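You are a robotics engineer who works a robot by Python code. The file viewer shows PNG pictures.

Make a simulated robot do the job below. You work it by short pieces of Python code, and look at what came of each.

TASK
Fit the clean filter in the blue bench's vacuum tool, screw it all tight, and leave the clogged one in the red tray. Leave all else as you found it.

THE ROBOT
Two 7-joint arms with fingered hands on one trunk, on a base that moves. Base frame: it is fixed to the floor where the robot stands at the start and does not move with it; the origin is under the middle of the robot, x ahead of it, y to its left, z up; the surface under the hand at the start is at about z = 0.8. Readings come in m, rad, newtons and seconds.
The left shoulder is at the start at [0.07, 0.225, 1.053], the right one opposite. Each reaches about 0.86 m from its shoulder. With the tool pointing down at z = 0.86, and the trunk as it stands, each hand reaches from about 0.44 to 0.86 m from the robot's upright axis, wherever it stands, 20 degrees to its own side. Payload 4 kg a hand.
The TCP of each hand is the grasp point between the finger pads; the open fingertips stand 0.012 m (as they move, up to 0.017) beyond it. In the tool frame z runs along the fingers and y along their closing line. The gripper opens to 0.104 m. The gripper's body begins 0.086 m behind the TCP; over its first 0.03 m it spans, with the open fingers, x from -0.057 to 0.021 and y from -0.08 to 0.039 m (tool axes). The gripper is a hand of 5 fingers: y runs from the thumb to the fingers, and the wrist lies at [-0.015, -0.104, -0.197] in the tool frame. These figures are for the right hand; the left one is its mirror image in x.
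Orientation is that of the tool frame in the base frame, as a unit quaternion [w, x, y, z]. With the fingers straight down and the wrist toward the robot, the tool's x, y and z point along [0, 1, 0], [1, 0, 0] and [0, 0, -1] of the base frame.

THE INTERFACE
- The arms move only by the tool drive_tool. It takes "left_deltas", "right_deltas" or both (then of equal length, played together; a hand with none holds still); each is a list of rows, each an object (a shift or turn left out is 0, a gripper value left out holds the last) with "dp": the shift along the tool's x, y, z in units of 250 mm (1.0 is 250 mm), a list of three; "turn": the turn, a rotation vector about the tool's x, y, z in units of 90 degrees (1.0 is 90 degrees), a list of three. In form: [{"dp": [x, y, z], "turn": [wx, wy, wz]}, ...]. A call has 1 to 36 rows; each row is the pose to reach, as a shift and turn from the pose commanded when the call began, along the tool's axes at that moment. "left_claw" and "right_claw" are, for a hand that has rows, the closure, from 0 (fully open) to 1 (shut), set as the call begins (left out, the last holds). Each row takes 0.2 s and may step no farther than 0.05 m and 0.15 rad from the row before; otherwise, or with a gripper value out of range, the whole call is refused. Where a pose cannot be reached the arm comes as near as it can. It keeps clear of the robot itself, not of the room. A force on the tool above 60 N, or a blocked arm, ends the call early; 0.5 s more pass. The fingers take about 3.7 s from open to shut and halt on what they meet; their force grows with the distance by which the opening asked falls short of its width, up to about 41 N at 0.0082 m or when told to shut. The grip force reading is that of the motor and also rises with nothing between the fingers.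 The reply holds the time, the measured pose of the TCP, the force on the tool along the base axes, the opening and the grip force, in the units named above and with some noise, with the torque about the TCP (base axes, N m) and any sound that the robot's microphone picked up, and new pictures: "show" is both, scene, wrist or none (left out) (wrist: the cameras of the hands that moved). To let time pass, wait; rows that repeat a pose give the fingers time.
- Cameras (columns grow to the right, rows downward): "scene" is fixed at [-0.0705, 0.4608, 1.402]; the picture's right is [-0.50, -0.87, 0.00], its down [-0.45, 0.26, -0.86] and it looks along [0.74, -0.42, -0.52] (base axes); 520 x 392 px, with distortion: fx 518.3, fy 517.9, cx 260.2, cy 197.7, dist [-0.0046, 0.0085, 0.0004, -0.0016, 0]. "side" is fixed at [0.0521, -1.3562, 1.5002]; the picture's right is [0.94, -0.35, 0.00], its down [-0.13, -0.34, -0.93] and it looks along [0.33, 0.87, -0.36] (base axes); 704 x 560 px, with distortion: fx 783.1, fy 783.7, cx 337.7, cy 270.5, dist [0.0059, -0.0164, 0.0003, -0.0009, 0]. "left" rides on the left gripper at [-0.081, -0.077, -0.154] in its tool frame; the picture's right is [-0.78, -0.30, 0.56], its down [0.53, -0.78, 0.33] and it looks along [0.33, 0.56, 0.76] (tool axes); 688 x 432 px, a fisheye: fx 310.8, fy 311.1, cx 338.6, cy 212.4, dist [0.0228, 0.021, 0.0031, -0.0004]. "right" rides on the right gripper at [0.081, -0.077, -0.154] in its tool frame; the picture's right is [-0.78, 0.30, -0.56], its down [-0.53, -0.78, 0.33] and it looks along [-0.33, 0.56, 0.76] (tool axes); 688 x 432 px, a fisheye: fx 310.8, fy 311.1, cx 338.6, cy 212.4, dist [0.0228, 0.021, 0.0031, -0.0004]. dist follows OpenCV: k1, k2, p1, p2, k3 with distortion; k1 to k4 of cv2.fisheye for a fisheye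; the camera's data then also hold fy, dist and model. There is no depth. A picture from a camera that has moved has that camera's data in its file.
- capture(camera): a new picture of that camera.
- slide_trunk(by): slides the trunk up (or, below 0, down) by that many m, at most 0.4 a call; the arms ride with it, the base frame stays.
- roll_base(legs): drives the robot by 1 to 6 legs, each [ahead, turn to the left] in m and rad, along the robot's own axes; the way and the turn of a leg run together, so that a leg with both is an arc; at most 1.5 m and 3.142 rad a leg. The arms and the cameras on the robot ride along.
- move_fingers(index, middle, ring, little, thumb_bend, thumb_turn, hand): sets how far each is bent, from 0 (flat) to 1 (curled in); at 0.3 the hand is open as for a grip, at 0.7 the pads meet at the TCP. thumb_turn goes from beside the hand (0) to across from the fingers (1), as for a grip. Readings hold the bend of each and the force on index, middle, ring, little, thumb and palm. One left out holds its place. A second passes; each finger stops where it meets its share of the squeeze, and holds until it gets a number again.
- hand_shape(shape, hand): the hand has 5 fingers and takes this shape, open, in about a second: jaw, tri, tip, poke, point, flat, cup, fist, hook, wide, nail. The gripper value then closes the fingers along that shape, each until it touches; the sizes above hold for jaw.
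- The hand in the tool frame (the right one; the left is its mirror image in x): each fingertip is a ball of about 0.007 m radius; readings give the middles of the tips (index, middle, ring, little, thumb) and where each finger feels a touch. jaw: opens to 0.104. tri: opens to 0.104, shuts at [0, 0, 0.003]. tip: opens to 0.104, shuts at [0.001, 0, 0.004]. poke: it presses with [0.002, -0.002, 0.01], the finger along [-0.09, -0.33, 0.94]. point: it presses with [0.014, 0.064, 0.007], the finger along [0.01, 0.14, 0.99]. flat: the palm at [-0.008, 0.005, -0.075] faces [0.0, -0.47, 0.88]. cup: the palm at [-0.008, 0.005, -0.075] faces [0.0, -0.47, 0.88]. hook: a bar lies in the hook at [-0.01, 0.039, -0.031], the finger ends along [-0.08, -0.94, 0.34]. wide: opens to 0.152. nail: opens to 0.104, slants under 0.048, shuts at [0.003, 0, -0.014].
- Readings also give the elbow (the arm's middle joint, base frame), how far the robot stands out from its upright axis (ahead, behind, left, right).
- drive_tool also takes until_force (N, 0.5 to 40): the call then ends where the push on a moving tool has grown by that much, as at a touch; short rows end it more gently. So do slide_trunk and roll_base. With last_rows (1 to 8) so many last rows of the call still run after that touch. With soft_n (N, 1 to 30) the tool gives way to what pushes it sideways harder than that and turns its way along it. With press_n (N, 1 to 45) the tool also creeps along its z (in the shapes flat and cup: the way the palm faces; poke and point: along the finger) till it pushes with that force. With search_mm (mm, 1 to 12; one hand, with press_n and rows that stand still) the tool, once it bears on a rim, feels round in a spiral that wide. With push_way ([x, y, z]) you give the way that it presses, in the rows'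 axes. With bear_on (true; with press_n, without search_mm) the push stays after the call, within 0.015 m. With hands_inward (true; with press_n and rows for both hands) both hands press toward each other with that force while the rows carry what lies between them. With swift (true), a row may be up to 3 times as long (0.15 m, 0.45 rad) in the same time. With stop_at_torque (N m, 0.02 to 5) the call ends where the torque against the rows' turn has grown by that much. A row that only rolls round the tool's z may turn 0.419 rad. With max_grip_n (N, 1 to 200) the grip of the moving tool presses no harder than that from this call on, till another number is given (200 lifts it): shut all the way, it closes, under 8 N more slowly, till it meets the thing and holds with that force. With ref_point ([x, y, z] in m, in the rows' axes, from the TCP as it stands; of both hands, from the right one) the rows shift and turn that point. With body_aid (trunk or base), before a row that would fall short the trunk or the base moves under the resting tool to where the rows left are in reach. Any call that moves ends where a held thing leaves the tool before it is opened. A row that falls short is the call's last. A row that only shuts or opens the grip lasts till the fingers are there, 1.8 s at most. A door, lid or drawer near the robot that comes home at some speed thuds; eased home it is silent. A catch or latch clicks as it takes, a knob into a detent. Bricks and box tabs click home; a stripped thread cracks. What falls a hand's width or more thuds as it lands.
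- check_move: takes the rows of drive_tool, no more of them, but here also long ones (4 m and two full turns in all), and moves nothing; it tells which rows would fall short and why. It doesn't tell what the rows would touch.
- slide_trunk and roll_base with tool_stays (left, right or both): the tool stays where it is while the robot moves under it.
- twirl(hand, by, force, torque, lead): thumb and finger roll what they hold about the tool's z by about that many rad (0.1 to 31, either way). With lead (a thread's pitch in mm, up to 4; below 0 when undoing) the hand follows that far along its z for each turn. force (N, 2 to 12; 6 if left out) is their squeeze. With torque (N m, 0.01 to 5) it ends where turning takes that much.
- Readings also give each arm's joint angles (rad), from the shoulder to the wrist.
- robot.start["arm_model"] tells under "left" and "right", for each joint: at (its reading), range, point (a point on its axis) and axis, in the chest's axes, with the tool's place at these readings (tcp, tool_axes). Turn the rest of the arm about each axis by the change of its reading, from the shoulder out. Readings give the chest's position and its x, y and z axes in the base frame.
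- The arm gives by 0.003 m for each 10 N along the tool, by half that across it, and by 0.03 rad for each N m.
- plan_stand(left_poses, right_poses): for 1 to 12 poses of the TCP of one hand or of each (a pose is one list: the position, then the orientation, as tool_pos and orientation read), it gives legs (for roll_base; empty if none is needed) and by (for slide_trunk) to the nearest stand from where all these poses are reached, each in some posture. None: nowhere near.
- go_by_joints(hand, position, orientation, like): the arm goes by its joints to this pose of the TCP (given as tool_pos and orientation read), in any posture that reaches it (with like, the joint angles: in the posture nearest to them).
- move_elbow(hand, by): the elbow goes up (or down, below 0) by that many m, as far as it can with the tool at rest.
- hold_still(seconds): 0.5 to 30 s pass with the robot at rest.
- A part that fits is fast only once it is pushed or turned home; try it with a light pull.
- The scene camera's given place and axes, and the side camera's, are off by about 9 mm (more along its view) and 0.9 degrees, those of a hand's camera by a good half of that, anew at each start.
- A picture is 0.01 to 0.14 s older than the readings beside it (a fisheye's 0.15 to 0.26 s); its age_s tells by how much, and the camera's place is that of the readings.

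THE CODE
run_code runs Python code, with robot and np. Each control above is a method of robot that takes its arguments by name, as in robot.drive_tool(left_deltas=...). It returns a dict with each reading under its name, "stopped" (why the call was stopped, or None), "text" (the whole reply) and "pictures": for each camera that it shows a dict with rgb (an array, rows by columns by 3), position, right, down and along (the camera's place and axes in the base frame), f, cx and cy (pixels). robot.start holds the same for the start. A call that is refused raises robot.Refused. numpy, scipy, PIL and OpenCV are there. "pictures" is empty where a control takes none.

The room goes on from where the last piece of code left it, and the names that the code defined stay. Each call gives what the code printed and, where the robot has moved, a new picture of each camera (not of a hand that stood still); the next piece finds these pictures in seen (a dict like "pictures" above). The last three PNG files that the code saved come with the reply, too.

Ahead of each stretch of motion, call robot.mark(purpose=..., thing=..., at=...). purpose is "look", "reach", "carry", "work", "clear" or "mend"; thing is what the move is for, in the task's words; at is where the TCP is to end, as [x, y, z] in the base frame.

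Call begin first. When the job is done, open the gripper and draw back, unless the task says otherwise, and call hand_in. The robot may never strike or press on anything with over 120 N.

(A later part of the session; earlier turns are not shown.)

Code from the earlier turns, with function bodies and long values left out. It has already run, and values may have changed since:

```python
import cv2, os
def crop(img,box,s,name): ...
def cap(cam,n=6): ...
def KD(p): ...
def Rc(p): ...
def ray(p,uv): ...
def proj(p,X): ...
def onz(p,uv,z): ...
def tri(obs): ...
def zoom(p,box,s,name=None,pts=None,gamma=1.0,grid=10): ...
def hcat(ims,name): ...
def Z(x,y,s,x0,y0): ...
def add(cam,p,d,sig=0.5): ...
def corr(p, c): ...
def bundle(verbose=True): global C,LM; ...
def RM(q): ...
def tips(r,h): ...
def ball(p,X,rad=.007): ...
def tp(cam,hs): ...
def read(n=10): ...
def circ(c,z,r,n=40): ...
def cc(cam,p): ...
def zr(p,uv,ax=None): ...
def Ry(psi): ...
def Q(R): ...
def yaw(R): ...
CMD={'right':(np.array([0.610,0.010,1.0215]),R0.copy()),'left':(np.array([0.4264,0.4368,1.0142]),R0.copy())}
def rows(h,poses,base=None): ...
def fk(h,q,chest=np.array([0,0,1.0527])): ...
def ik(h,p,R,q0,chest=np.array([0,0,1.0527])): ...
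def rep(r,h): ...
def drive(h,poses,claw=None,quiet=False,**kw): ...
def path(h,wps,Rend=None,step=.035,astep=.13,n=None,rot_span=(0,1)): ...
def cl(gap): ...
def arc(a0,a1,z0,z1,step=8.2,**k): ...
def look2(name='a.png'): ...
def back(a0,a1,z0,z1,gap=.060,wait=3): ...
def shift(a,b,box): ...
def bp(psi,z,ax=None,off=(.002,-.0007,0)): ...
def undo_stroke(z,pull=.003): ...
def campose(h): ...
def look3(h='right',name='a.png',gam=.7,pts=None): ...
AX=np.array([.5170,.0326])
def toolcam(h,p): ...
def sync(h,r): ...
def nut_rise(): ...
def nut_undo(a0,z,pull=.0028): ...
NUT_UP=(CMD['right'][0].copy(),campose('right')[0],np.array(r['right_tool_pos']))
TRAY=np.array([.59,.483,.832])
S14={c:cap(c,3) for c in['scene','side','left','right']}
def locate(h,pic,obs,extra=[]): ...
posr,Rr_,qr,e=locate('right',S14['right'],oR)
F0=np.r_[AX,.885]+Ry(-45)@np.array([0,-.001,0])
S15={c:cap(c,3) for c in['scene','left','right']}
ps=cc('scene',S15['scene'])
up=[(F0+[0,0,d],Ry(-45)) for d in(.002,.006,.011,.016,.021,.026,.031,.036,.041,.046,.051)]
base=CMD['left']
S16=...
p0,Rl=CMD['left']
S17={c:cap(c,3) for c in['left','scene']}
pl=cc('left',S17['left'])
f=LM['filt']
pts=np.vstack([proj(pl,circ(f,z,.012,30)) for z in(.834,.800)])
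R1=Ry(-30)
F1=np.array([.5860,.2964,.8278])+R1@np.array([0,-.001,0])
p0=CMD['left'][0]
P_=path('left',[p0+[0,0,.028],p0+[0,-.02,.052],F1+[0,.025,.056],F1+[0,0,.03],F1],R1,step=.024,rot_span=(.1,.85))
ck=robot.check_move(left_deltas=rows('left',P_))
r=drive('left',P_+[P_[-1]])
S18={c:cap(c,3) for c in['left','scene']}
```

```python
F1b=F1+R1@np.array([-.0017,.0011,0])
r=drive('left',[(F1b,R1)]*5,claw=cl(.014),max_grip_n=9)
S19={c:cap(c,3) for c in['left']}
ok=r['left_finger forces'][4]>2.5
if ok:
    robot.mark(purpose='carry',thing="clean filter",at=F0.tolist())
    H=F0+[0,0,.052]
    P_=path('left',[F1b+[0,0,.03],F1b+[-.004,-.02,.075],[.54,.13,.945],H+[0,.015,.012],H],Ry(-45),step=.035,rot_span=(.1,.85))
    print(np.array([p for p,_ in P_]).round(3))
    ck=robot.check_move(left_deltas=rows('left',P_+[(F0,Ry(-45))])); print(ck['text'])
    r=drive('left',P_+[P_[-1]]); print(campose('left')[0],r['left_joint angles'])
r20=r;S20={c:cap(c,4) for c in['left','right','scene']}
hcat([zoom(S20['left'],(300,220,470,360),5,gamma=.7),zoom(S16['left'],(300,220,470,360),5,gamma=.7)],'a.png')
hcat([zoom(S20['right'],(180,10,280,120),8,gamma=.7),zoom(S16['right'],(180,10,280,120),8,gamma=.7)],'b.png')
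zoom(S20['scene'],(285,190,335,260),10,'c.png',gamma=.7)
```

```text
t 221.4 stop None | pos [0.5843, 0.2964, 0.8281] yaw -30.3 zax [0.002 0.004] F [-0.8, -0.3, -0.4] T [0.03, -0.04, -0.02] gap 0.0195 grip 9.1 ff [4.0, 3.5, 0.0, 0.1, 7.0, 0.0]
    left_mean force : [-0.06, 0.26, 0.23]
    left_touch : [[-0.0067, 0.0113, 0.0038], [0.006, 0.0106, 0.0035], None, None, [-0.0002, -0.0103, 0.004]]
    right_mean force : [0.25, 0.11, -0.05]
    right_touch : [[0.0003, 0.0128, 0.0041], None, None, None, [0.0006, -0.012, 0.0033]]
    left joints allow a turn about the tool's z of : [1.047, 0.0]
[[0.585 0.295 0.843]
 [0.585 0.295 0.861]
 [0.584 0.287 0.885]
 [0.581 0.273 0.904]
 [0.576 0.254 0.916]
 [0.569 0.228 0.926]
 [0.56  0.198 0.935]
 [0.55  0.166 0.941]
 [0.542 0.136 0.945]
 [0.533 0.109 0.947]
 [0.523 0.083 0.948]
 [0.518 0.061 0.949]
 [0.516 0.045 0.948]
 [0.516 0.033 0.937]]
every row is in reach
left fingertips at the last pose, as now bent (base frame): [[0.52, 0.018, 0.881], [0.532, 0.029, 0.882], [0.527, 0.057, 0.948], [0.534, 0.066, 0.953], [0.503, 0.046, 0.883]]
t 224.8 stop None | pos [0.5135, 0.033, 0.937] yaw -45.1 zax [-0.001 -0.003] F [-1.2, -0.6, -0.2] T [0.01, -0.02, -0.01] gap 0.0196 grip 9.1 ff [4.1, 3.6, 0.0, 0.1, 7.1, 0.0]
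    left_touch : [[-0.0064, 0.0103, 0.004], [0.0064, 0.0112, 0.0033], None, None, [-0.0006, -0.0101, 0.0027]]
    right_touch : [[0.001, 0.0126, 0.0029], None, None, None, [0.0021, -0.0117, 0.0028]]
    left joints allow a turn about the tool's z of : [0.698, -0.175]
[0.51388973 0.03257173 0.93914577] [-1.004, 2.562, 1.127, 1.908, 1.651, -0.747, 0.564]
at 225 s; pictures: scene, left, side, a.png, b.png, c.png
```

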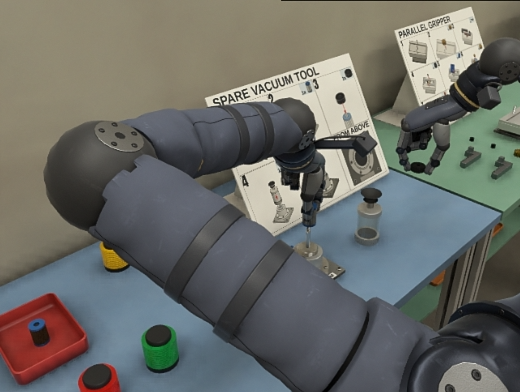

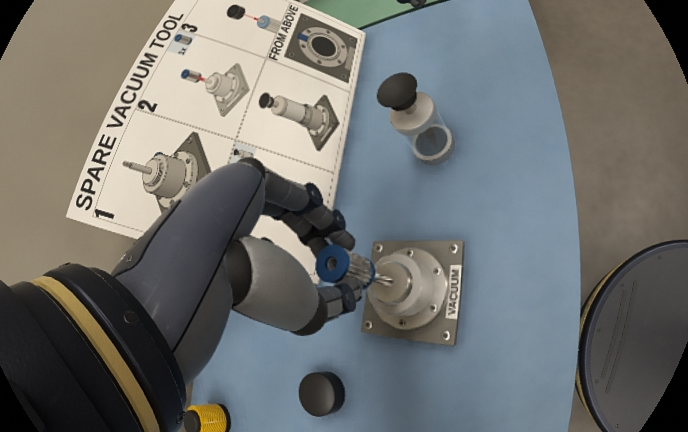

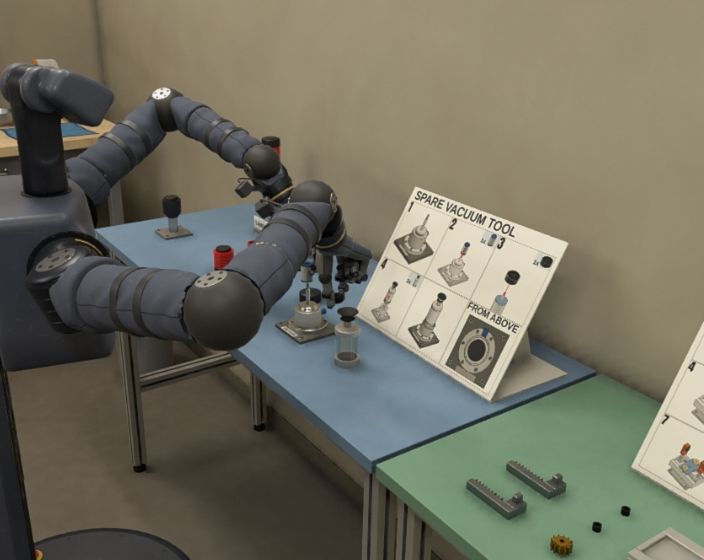

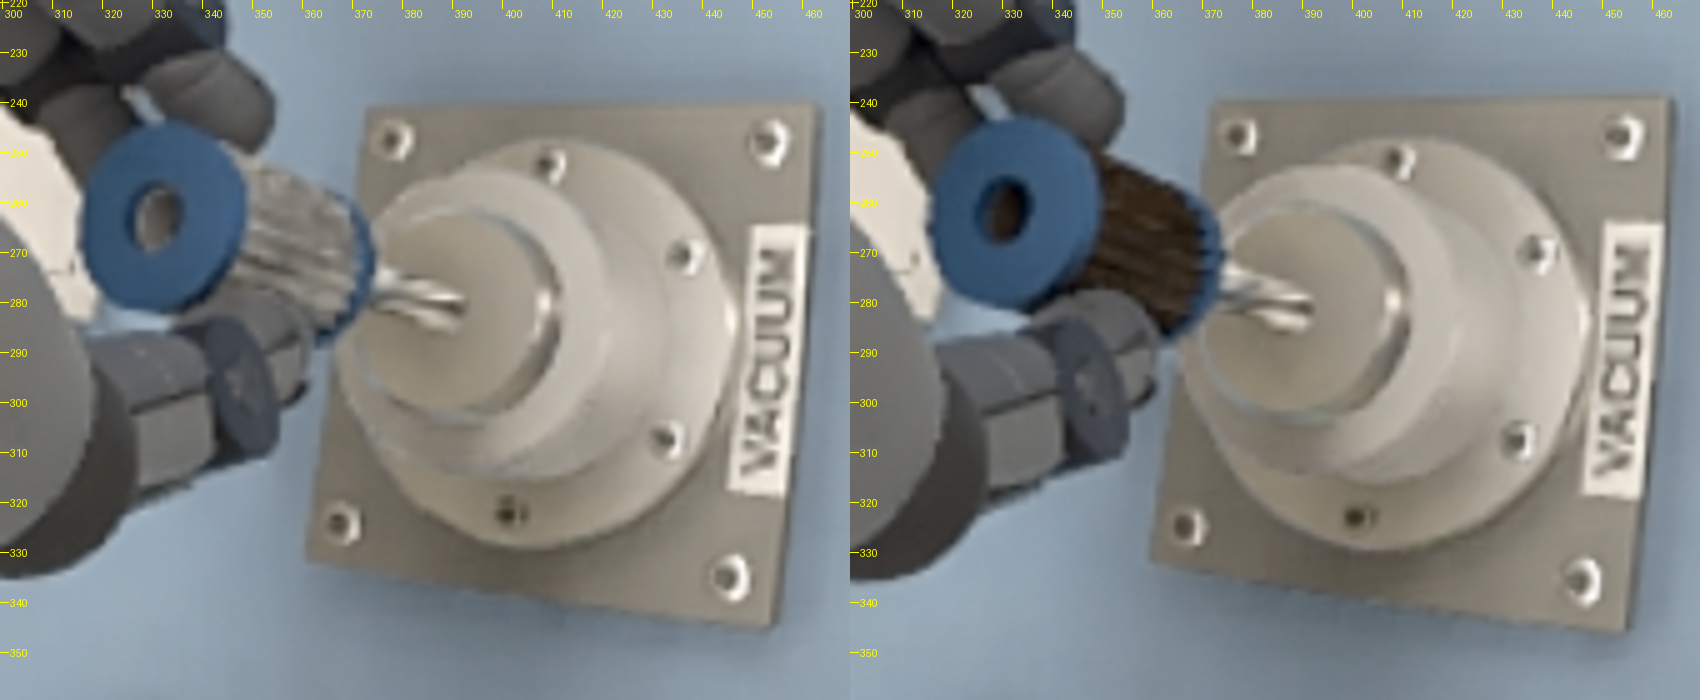

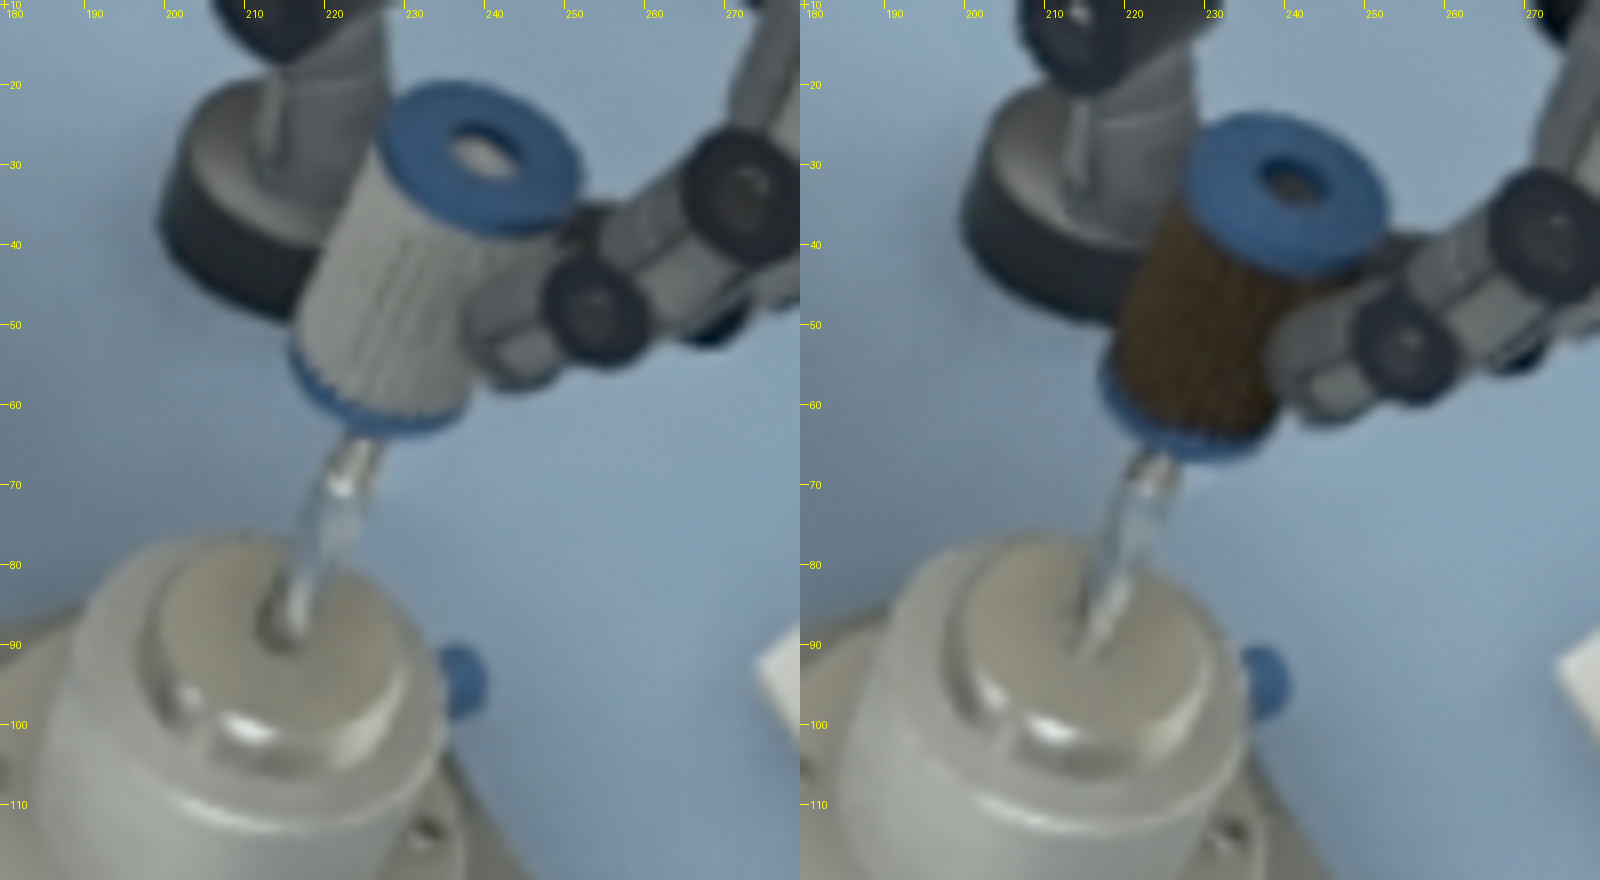

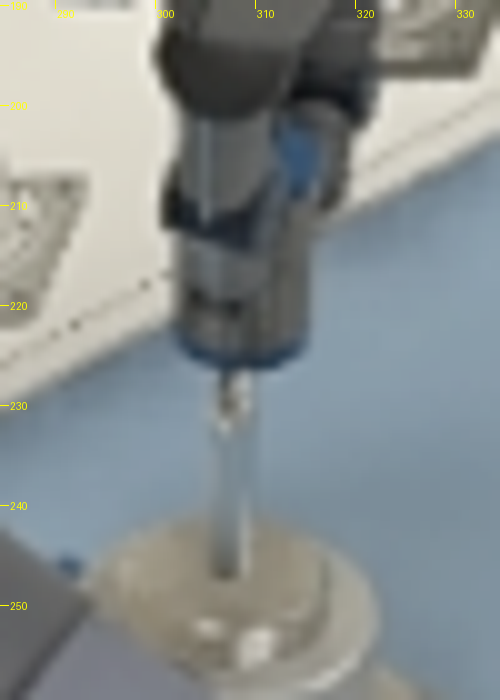

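```python
p0,Rl=CMD['left']; t=p0+[.0027,0,-.005]
r=drive('left',[(p0+[.002,0,-.003],Rl),(t,Rl),(t,Rl)]); print(campose('left')[0])
S21={c:cap(c,4) for c in['left','right','scene','side']}
def blue_top(p,box):
    x0,y0,x1,y1=box; a=cv2.resize(p['rgb'][y0:y1,x0:x1],None,fx=8,fy=8,interpolation=cv2.INTER_CUBIC).astype(float)
    m=((a[...,2]/(a[...,0]+1))>2.0).astype(np.uint8)
    cs,_=cv2.findContours(m,cv2.RETR_EXTERNAL,cv2.CHAIN_APPROX_NONE); c=max(cs,key=cv2.contourArea); e=cv2.fitEllipse(c)
    return np.array([(e[0][0]+.5)/8+x0-.5,(e[0][1]+.5)/8+y0-.5])
def ov(q,zb): return np.vstack([proj(q,circ(AX,z,.012,30)) for z in(zb,zb+.034)]+[proj(q,[np.r_[AX,z] for z in np.arange(.857,.94,.004)])])
zb=.904
hcat([zoom(S21['left'],(300,220,470,360),5,gamma=.7),zoom(S21['right'],(190,10,270,110),8,gamma=.7,pts=ov(qr,zb))],'a.png')
hcat([zoom(S21['scene'],(285,190,335,260),12,gamma=.7,pts=ov(cc('scene',S21['scene']),zb)),zoom(S21['side'],(285,250,335,320),12,gamma=.7,pts=ov(cc('side',S21['side']),zb))],'b.png')
for S in(S14,S15,S16,S20,S21):
    uv=blue_top(S['right'],(205,15,260,80)); o,d=ray(qr,uv); tt=((AX-o[:2])@d[:2])/(d[:2]@d[:2]); print(uv,(o+tt*d).round(4))
```

```text
t 225.4 stop None | pos [0.5176, 0.0355, 0.9323] yaw -45.1 zax [-0.001 -0.003] F [0.0, 0.0, -0.3] T [0.0, 0.05, 0.01] gap 0.0196 grip 9.0 ff [4.0, 3.6, 0.0, 0.0, 7.0, 0.0]
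    left_touch : [[-0.0059, 0.0113, 0.0037], [0.0067, 0.0107, 0.0026], None, None, [0.0003, -0.0106, 0.0029]]
    right_touch : [[-0.0004, 0.0124, 0.0023], None, None, None, [0.002, -0.0117, 0.003]]
    left joints allow a turn about the tool's z of : [0.524, -0.175]
[0.5176406  0.03314035 0.93259353]
[223.48556328  67.84052658] [0.5172 0.0325 0.8896]
[224.90476418  68.16906357] [0.5184 0.0317 0.8899]
[240.32468033  33.84388351] [0.5181 0.0319 0.9369]
[239.60712814  29.41715622] [0.5161 0.0332 0.9411]
[240.36788177  32.17076683] [0.5175 0.0323 0.9386]
at 225 s; pictures: scene, left, side, a.png, b.png
```

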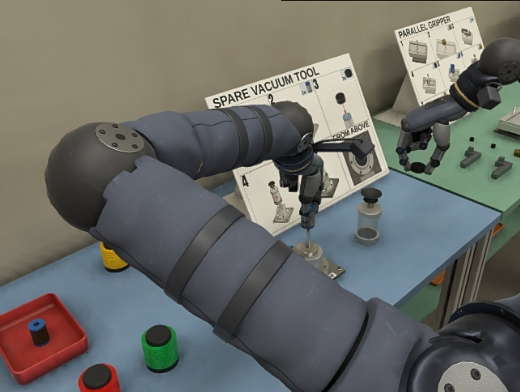

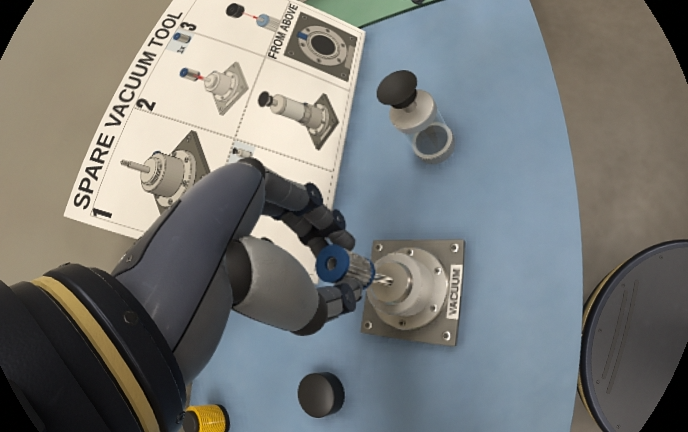

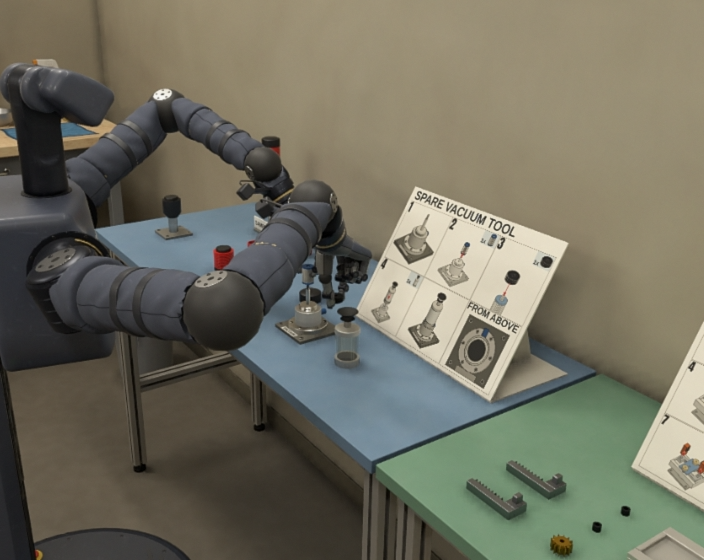

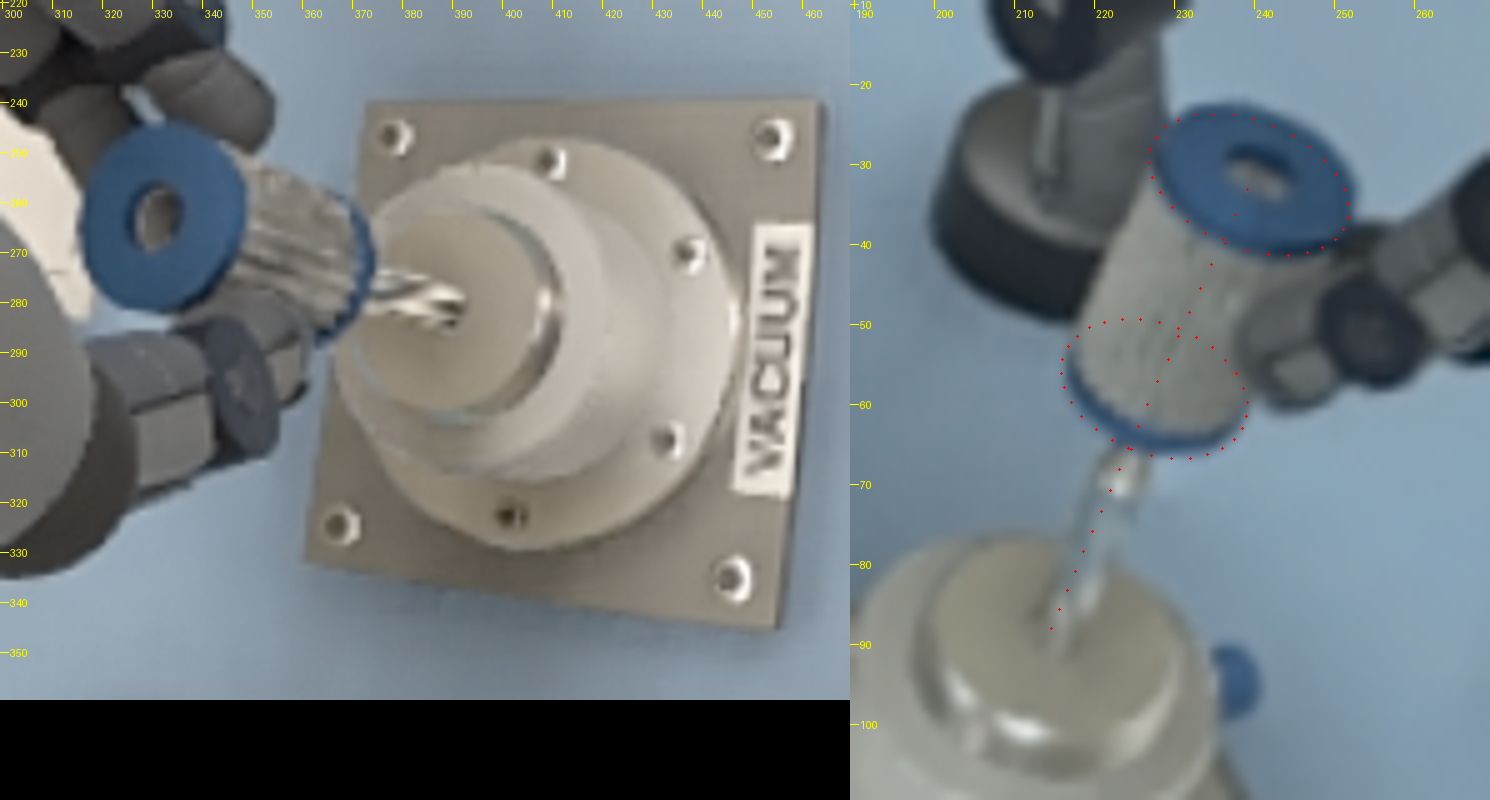

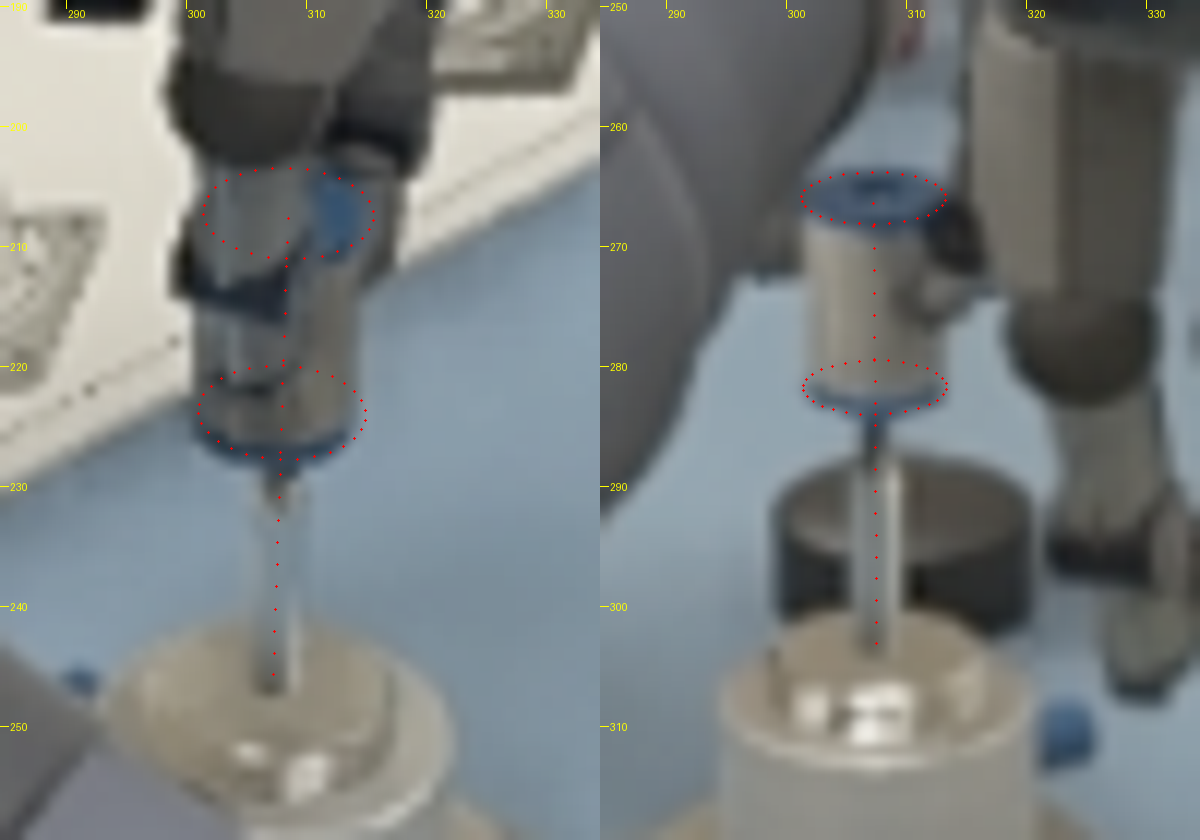

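```python
p0,Rl=CMD['left']; t=p0+[0,-.0008,0]
zs=[.931,.929,.927,.925,.922,.919,.916,.912,.907,.902,.897,.893,.890,.888,.886,.884,.882,.880]
r=drive('left',[(np.r_[t[:2],z],Rl) for z in zs],until_force=3); print(sync('left',r))
S22={c:cap(c,4) for c in['left','right','scene','side']}
zb=.857
hcat([zoom(S22['left'],(280,200,450,360),5,gamma=.7),zoom(S22['right'],(190,10,270,110),8,gamma=.7,pts=ov(qr,zb))],'a.png')
hcat([zoom(S22['scene'],(285,190,335,260),12,gamma=.7,pts=ov(cc('scene',S21['scene']),zb)),zoom(S22['side'],(285,250,335,320),12,gamma=.7,pts=ov(cc('side',S21['side']),zb))],'b.png')
print(blue_top(S22['right'],(205,15,260,80)))
```

```text
t 229.5 stop stopped in row 18 (left hand): the force on the tool changed by as much as was asked; the commanded pose now lies on the row's line, as far along as the tool got | pos [0.5162, 0.0333, 0.8861] yaw -45.1 zax [-0.001 -0.003] F [-1.1, -0.6, 0.6] T [0.01, -0.01, 0.0] gap 0.0181 grip 9.4 ff [4.3, 3.4, 0.0, 0.0, 7.6, 0.0]
    left_touch : [[-0.0056, 0.011, 0.0037], [0.0074, 0.0101, 0.0032], None, None, [0.0, -0.0115, 0.0033]]
    right_touch : [[-0.0003, 0.0128, 0.0033], None, None, None, [0.0008, -0.012, 0.003]]
    left joints allow a turn about the tool's z of : [0.349, 0.0]
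    stopped in row 18 (left hand) : the force on the tool changed by as much as was asked; the commanded pose now lies on the row's line, as far along as the tool got
(array([0.51628847, 0.03250555, 0.88626055]), array([[ 7.07955537e-01,  7.06254959e-01, -1.70012224e-03],
       [ 7.06249437e-01, -7.07957043e-01, -2.92543296e-03],
       [-3.26971505e-03,  8.70366086e-04, -9.99994276e-01]]))
[225.01075363  67.74200821]
at 229 s; pictures: scene, left, side, a.png, b.png
```

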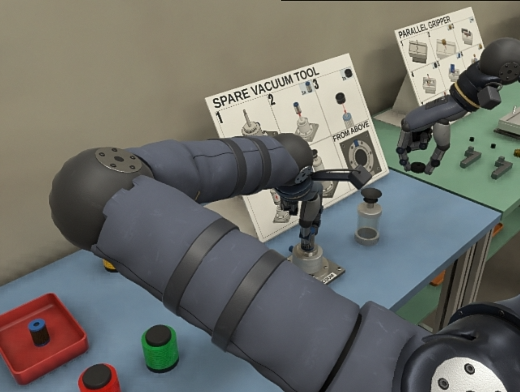

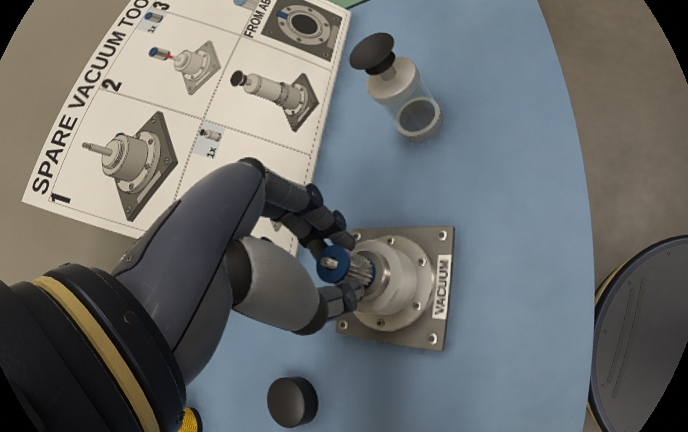

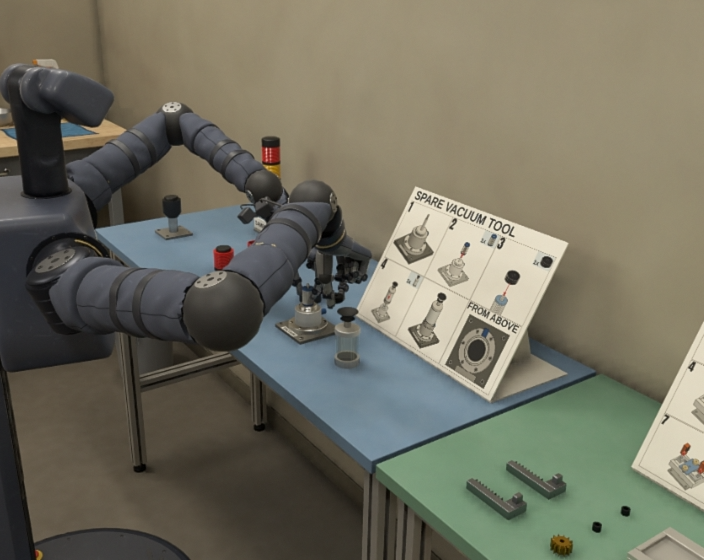

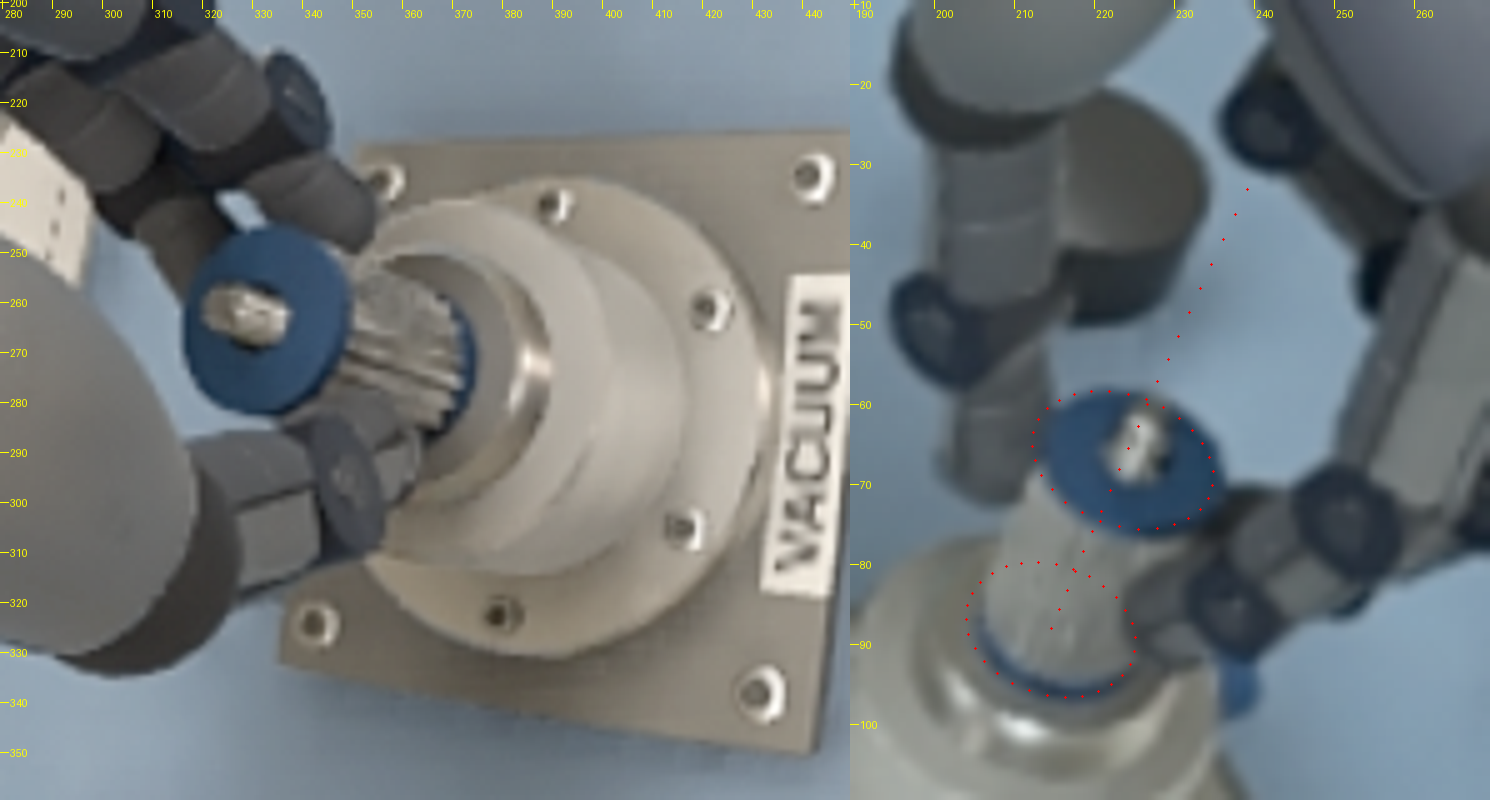

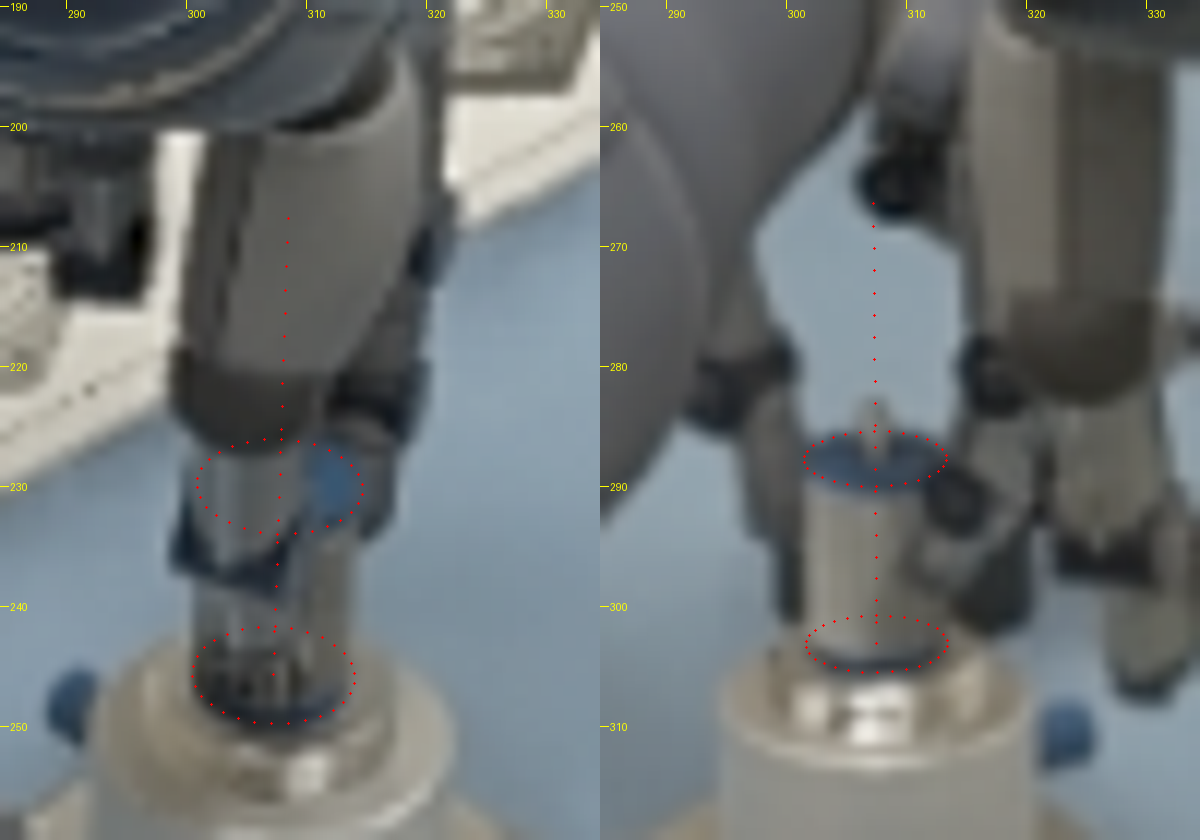

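```python
def vcam(h,pos,R):
    t=toolcam(h,S22[h]); q=dict(t); q['position']=pos+R@t['position']; q['right'],q['down'],q['along']=Rc(t)@R.T; return q
LREST=np.array([.53,.335,.985]); RL=Ry(-40)
print(proj(vcam('left',LREST,RL),[np.r_[AX,z] for z in(.81,.86,.92,.96)]),vcam('left',LREST,RL)['position'])
robot.mark(purpose='clear',thing="clean filter",at=LREST.tolist())
p0,Rl=CMD['left']
P_=[(p0,Rl)]*4+path('left',[p0+[0,0,.03],p0+[0,.025,.062],LREST],RL,step=.04,rot_span=(.15,1))
print(robot.check_move(left_deltas=rows('left',P_))['text'])
r=drive('left',P_,claw=cl(.046)); print(r['left_elbow'])
print(sync('right',r),NUT_UP)
robot.mark(purpose='carry',thing="filter's nut",at=[AX[0],AX[1],.905])
N1=np.array([.5170,.0322,.918])
P_=path('right',[[.513,-.03,.95],N1+[0,0,.012],N1],Ry(55),step=.035,rot_span=(0,.85))
print(robot.check_move(right_deltas=rows('right',P_))['text'])
r=drive('right',P_+[P_[-1]]*2); print(campose('right')[0],r['right_joint angles'])
def look4(pts=None,gam=.6):
    S={c:cap(c,4) for c in['left','right','scene','side']}
    f=lambda c: None if pts is None else proj(cc(c,S[c]),pts)
    u,v=proj(cc('left',S['left']),np.r_[AX,.89])[0].astype(int)
    hcat([zoom(S['scene'],(285,195,332,260),12,gamma=gam,pts=f('scene')),zoom(S['side'],(285,255,332,320),12,gamma=gam,pts=f('side'))],'a.png')
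    hcat([zoom(S['left'],(u-45,v-55,u+45,v+55),8,gamma=gam,pts=f('left')),zoom(S['right'],(265,225,385,335),8,gamma=gam,pts=f('right'))],'b.png')
    return S
axis=np.array([np.r_[AX,z] for z in np.arange(.857,.93,.004)])
S23=look4(np.vstack([axis,circ(AX,.891,.012,24),circ(AX,.9205,.013,24)]))
```

```text
[[511.71464974  74.14851473]
 [505.36309925  47.07852465]
 [494.75256555   8.13024203]
 [485.21789234 -22.38255356]] [0.41560864 0.32420131 1.14323542]
every row is in reach
left fingertips at the last pose, as now bent (base frame): [[0.537, 0.32, 0.981], [0.548, 0.333, 0.982], [0.544, 0.358, 1.05], [0.55, 0.368, 1.056], [0.519, 0.346, 0.982]]
t 234.1 stop None | pos [0.5306, 0.3361, 0.9841] yaw -40.0 zax [0.004 0.002] F [0.0, -0.2, 0.4] T [0.0, -0.01, -0.02] gap 0.0448 grip 0.0 ff [0.0, 0.0, 0.0, 0.0, 0.0, 0.0]
    right_touch : [[0.0, 0.0127, 0.0029], None, None, None, [0.0002, -0.0117, 0.0023]]
    left joints allow a turn about the tool's z of : [1.571, -2.793]
[0.1733, 0.5251, 1.1306]
(array([ 0.494231  , -0.19027745,  0.9659097 ]), array([[-0.64922375,  0.76059509, -0.00190511],
       [ 0.7605953 ,  0.64921385, -0.00402041],
       [-0.00182108, -0.00405916, -0.9999901 ]])) (array([0.5175    , 0.0321    , 0.92768777]), array([0.51571369, 0.03266604, 0.92727227]), array([0.5163, 0.0316, 0.9283]))
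every row is in reach
right fingertips at the last pose, as now bent (base frame): [[0.527, 0.046, 0.914], [0.523, 0.024, 0.976], [0.535, 0.014, 0.983], [0.544, 0.006, 0.988], [0.507, 0.018, 0.914]]
t 236.5 stop None | pos [0.5161, 0.0325, 0.9164] yaw 54.9 zax [-0.003 -0.003] F [-0.2, -1.0, -0.6] T [0.02, -0.01, 0.02] gap 0.0228 grip 9.0 ff [7.6, 0.0, 0.0, 0.0, 7.6, 0.0]
    left_mean force : [-0.01, 0.02, -0.36]
    right_mean force : [0.08, 0.09, -0.09]
    right_touch : [[0.0007, 0.0131, 0.003], None, None, None, [0.0007, -0.0124, 0.0029]]
    right joints allow a turn about the tool's z of : [2.967, -0.175]
[0.51531492 0.03191015 0.91659729] [1.82, 0.463, -1.691, 1.775, -1.604, 0.918, -2.714]
at 237 s; pictures: scene, right, left, side, a.png, b.png
```

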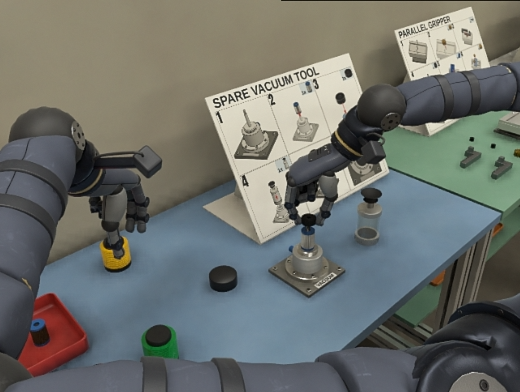

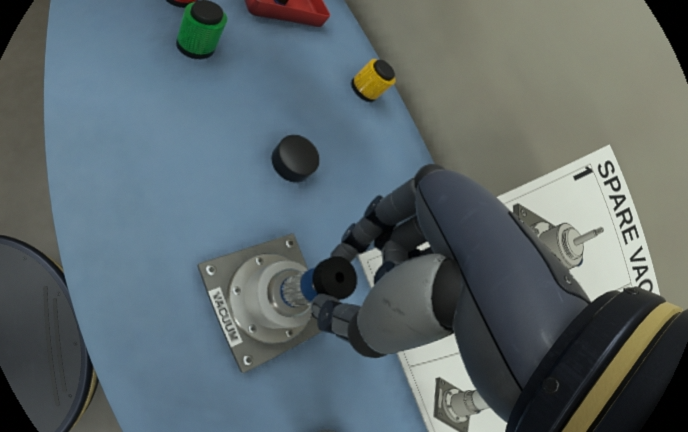

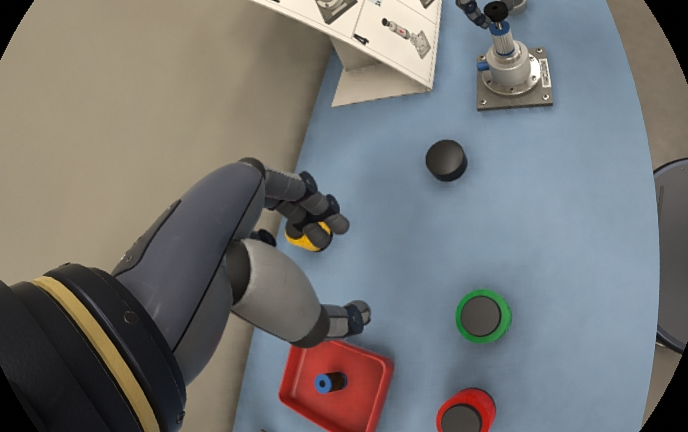

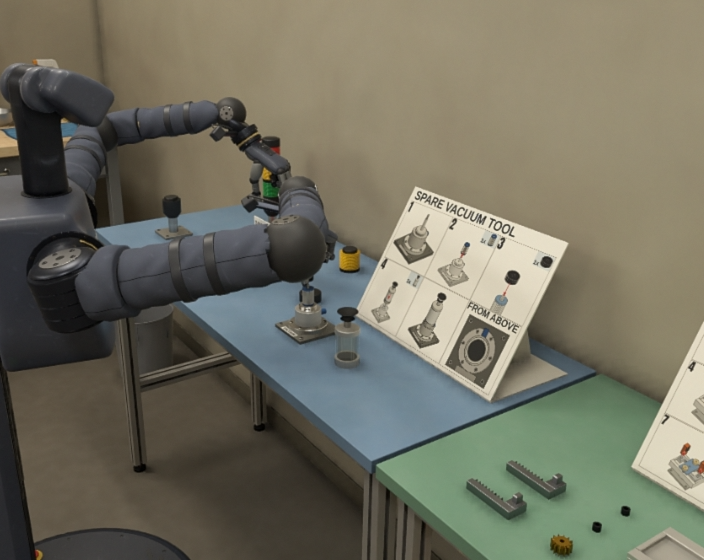

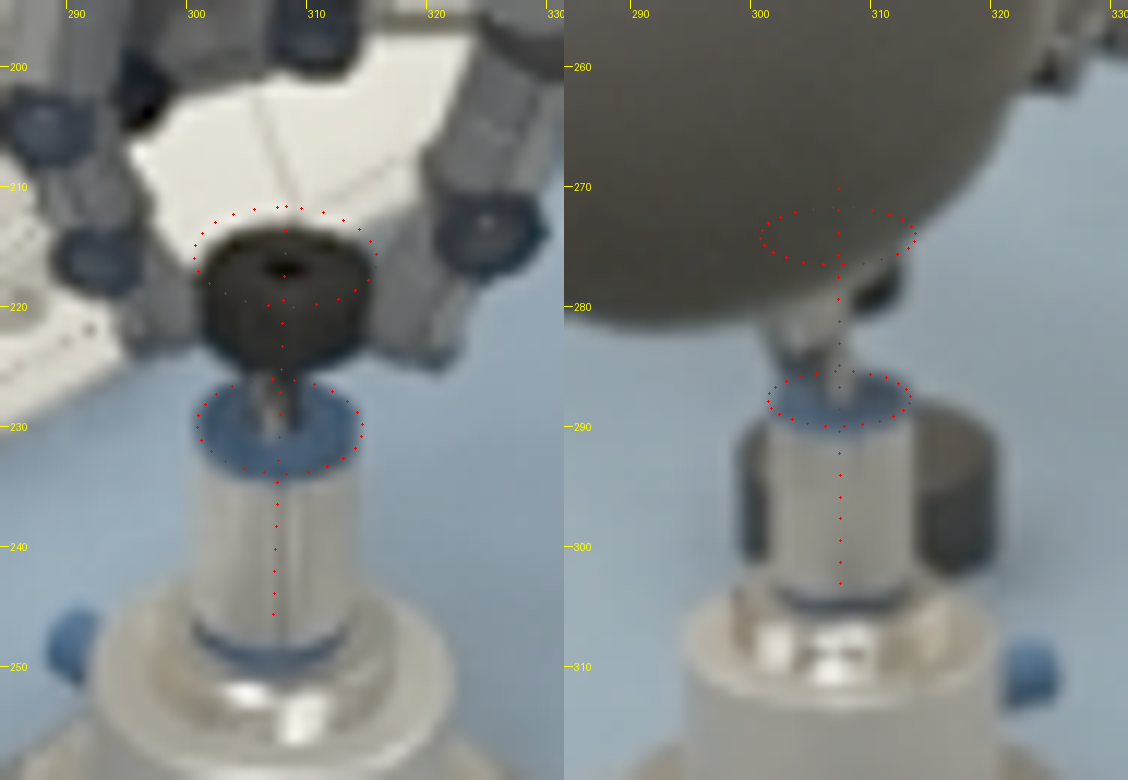

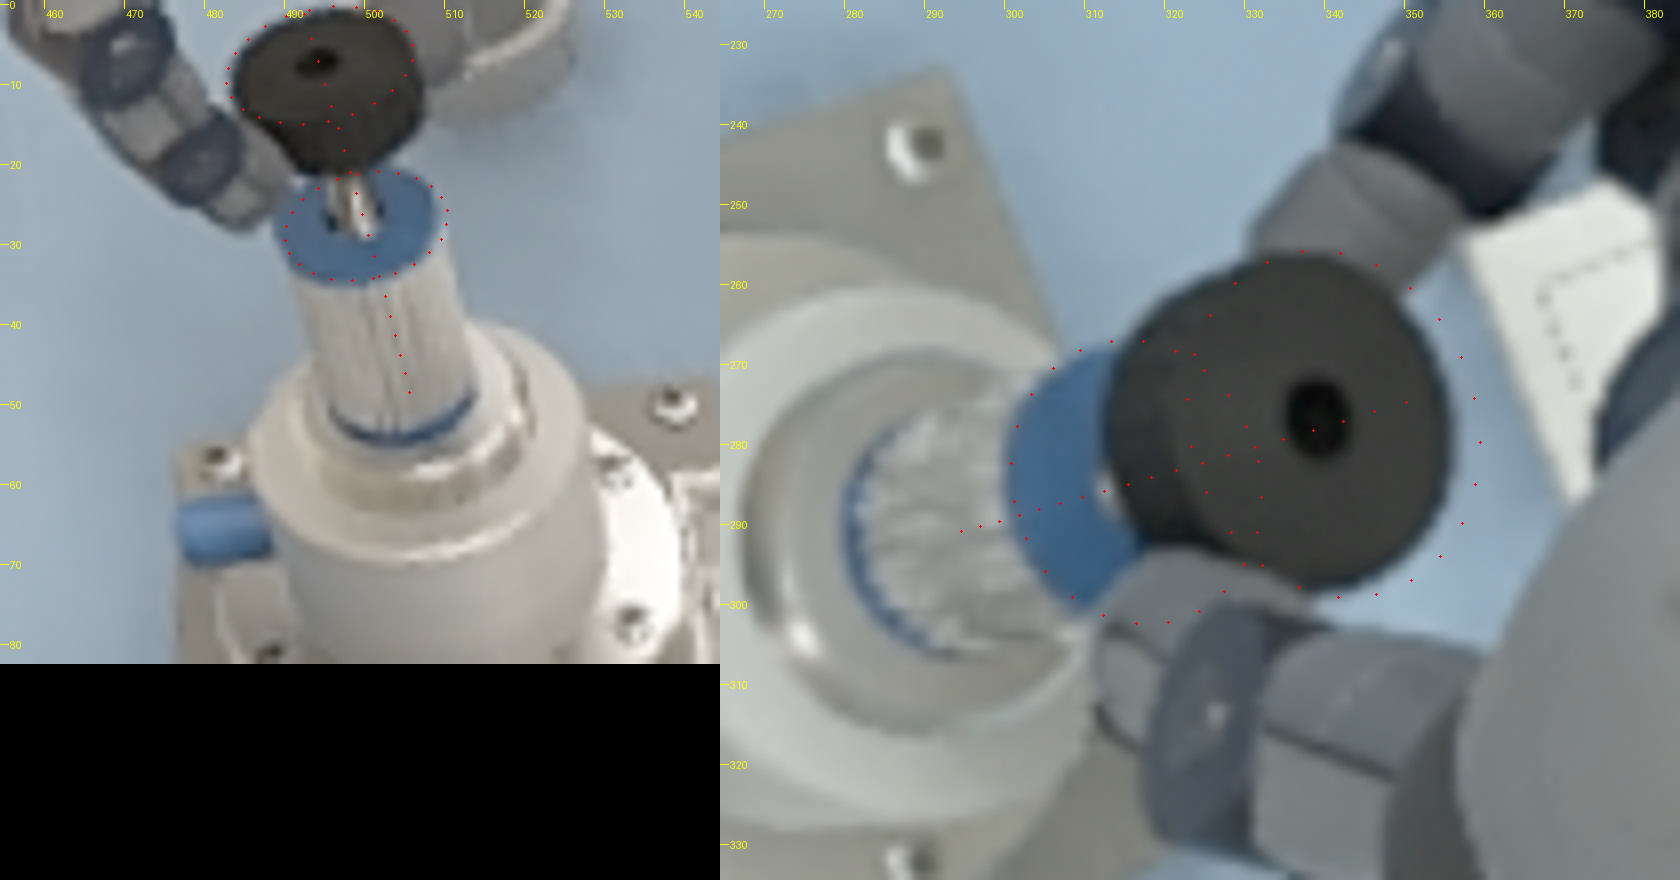

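```python
ps,pl,pr=[cc(c,S23[c]) for c in('scene','left','right')]
n=tri([(ps,(308.1,216.8)),(pl,(494.0,7.1)),(pr,(339.25,276.6))]); f=tri([(ps,(307.6,230.2)),(pl,(498.75,27.25)),(pr,(315.7,284.6))]); print(n,f)
d=(f[0]-n[0])[:2]; print(d)
assert np.linalg.norm(d)<.0025
p0,Rr=CMD['right']; t=p0[:2]+.85*d
r=drive('right',[(np.r_[t,z],Rr) for z in(.917,.9155,.914,.9125,.911,.9095,.908,.907,.906,.905,.904,.903)],until_force=2.5); print(campose('right')[0])
S24=look4(np.vstack([axis,circ(AX,.891,.012,24),circ(AX,.908,.013,24)])); print(nut_rise())
```

```text
(array([0.5164, 0.0332, 0.9201]), [0.0008, 0.0015, 0.0007]) (array([0.5176, 0.0326, 0.8906]), [0.0003, 0.0014, 0.0011])
[ 0.0012 -0.0006]
t 239.6 stop stopped in row 12 (right hand): the force on the tool changed by as much as was asked; the commanded pose now lies on the row's line, as far along as the tool got | pos [0.5179, 0.0311, 0.9043] yaw 54.8 zax [-0.006 -0.   ] F [0.3, -0.2, 0.9] T [0.01, -0.03, -0.01] gap 0.0227 grip 8.6 ff [7.6, 0.0, 0.0, 0.1, 8.2, 0.0]
    right_touch : [[-0.0006, 0.013, 0.0021], None, None, None, [0.0012, -0.0124, 0.0033]]
    right joints allow a turn about the tool's z of : [3.142, -0.175]
    stopped in row 12 (right hand) : the force on the tool changed by as much as was asked; the commanded pose now lies on the row's line, as far along as the tool got
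[0.51721639 0.03209273 0.90521311]
(2.5, (1.3, -1.2, 0.98))
at 240 s; pictures: scene, right, side, a.png, b.png
```

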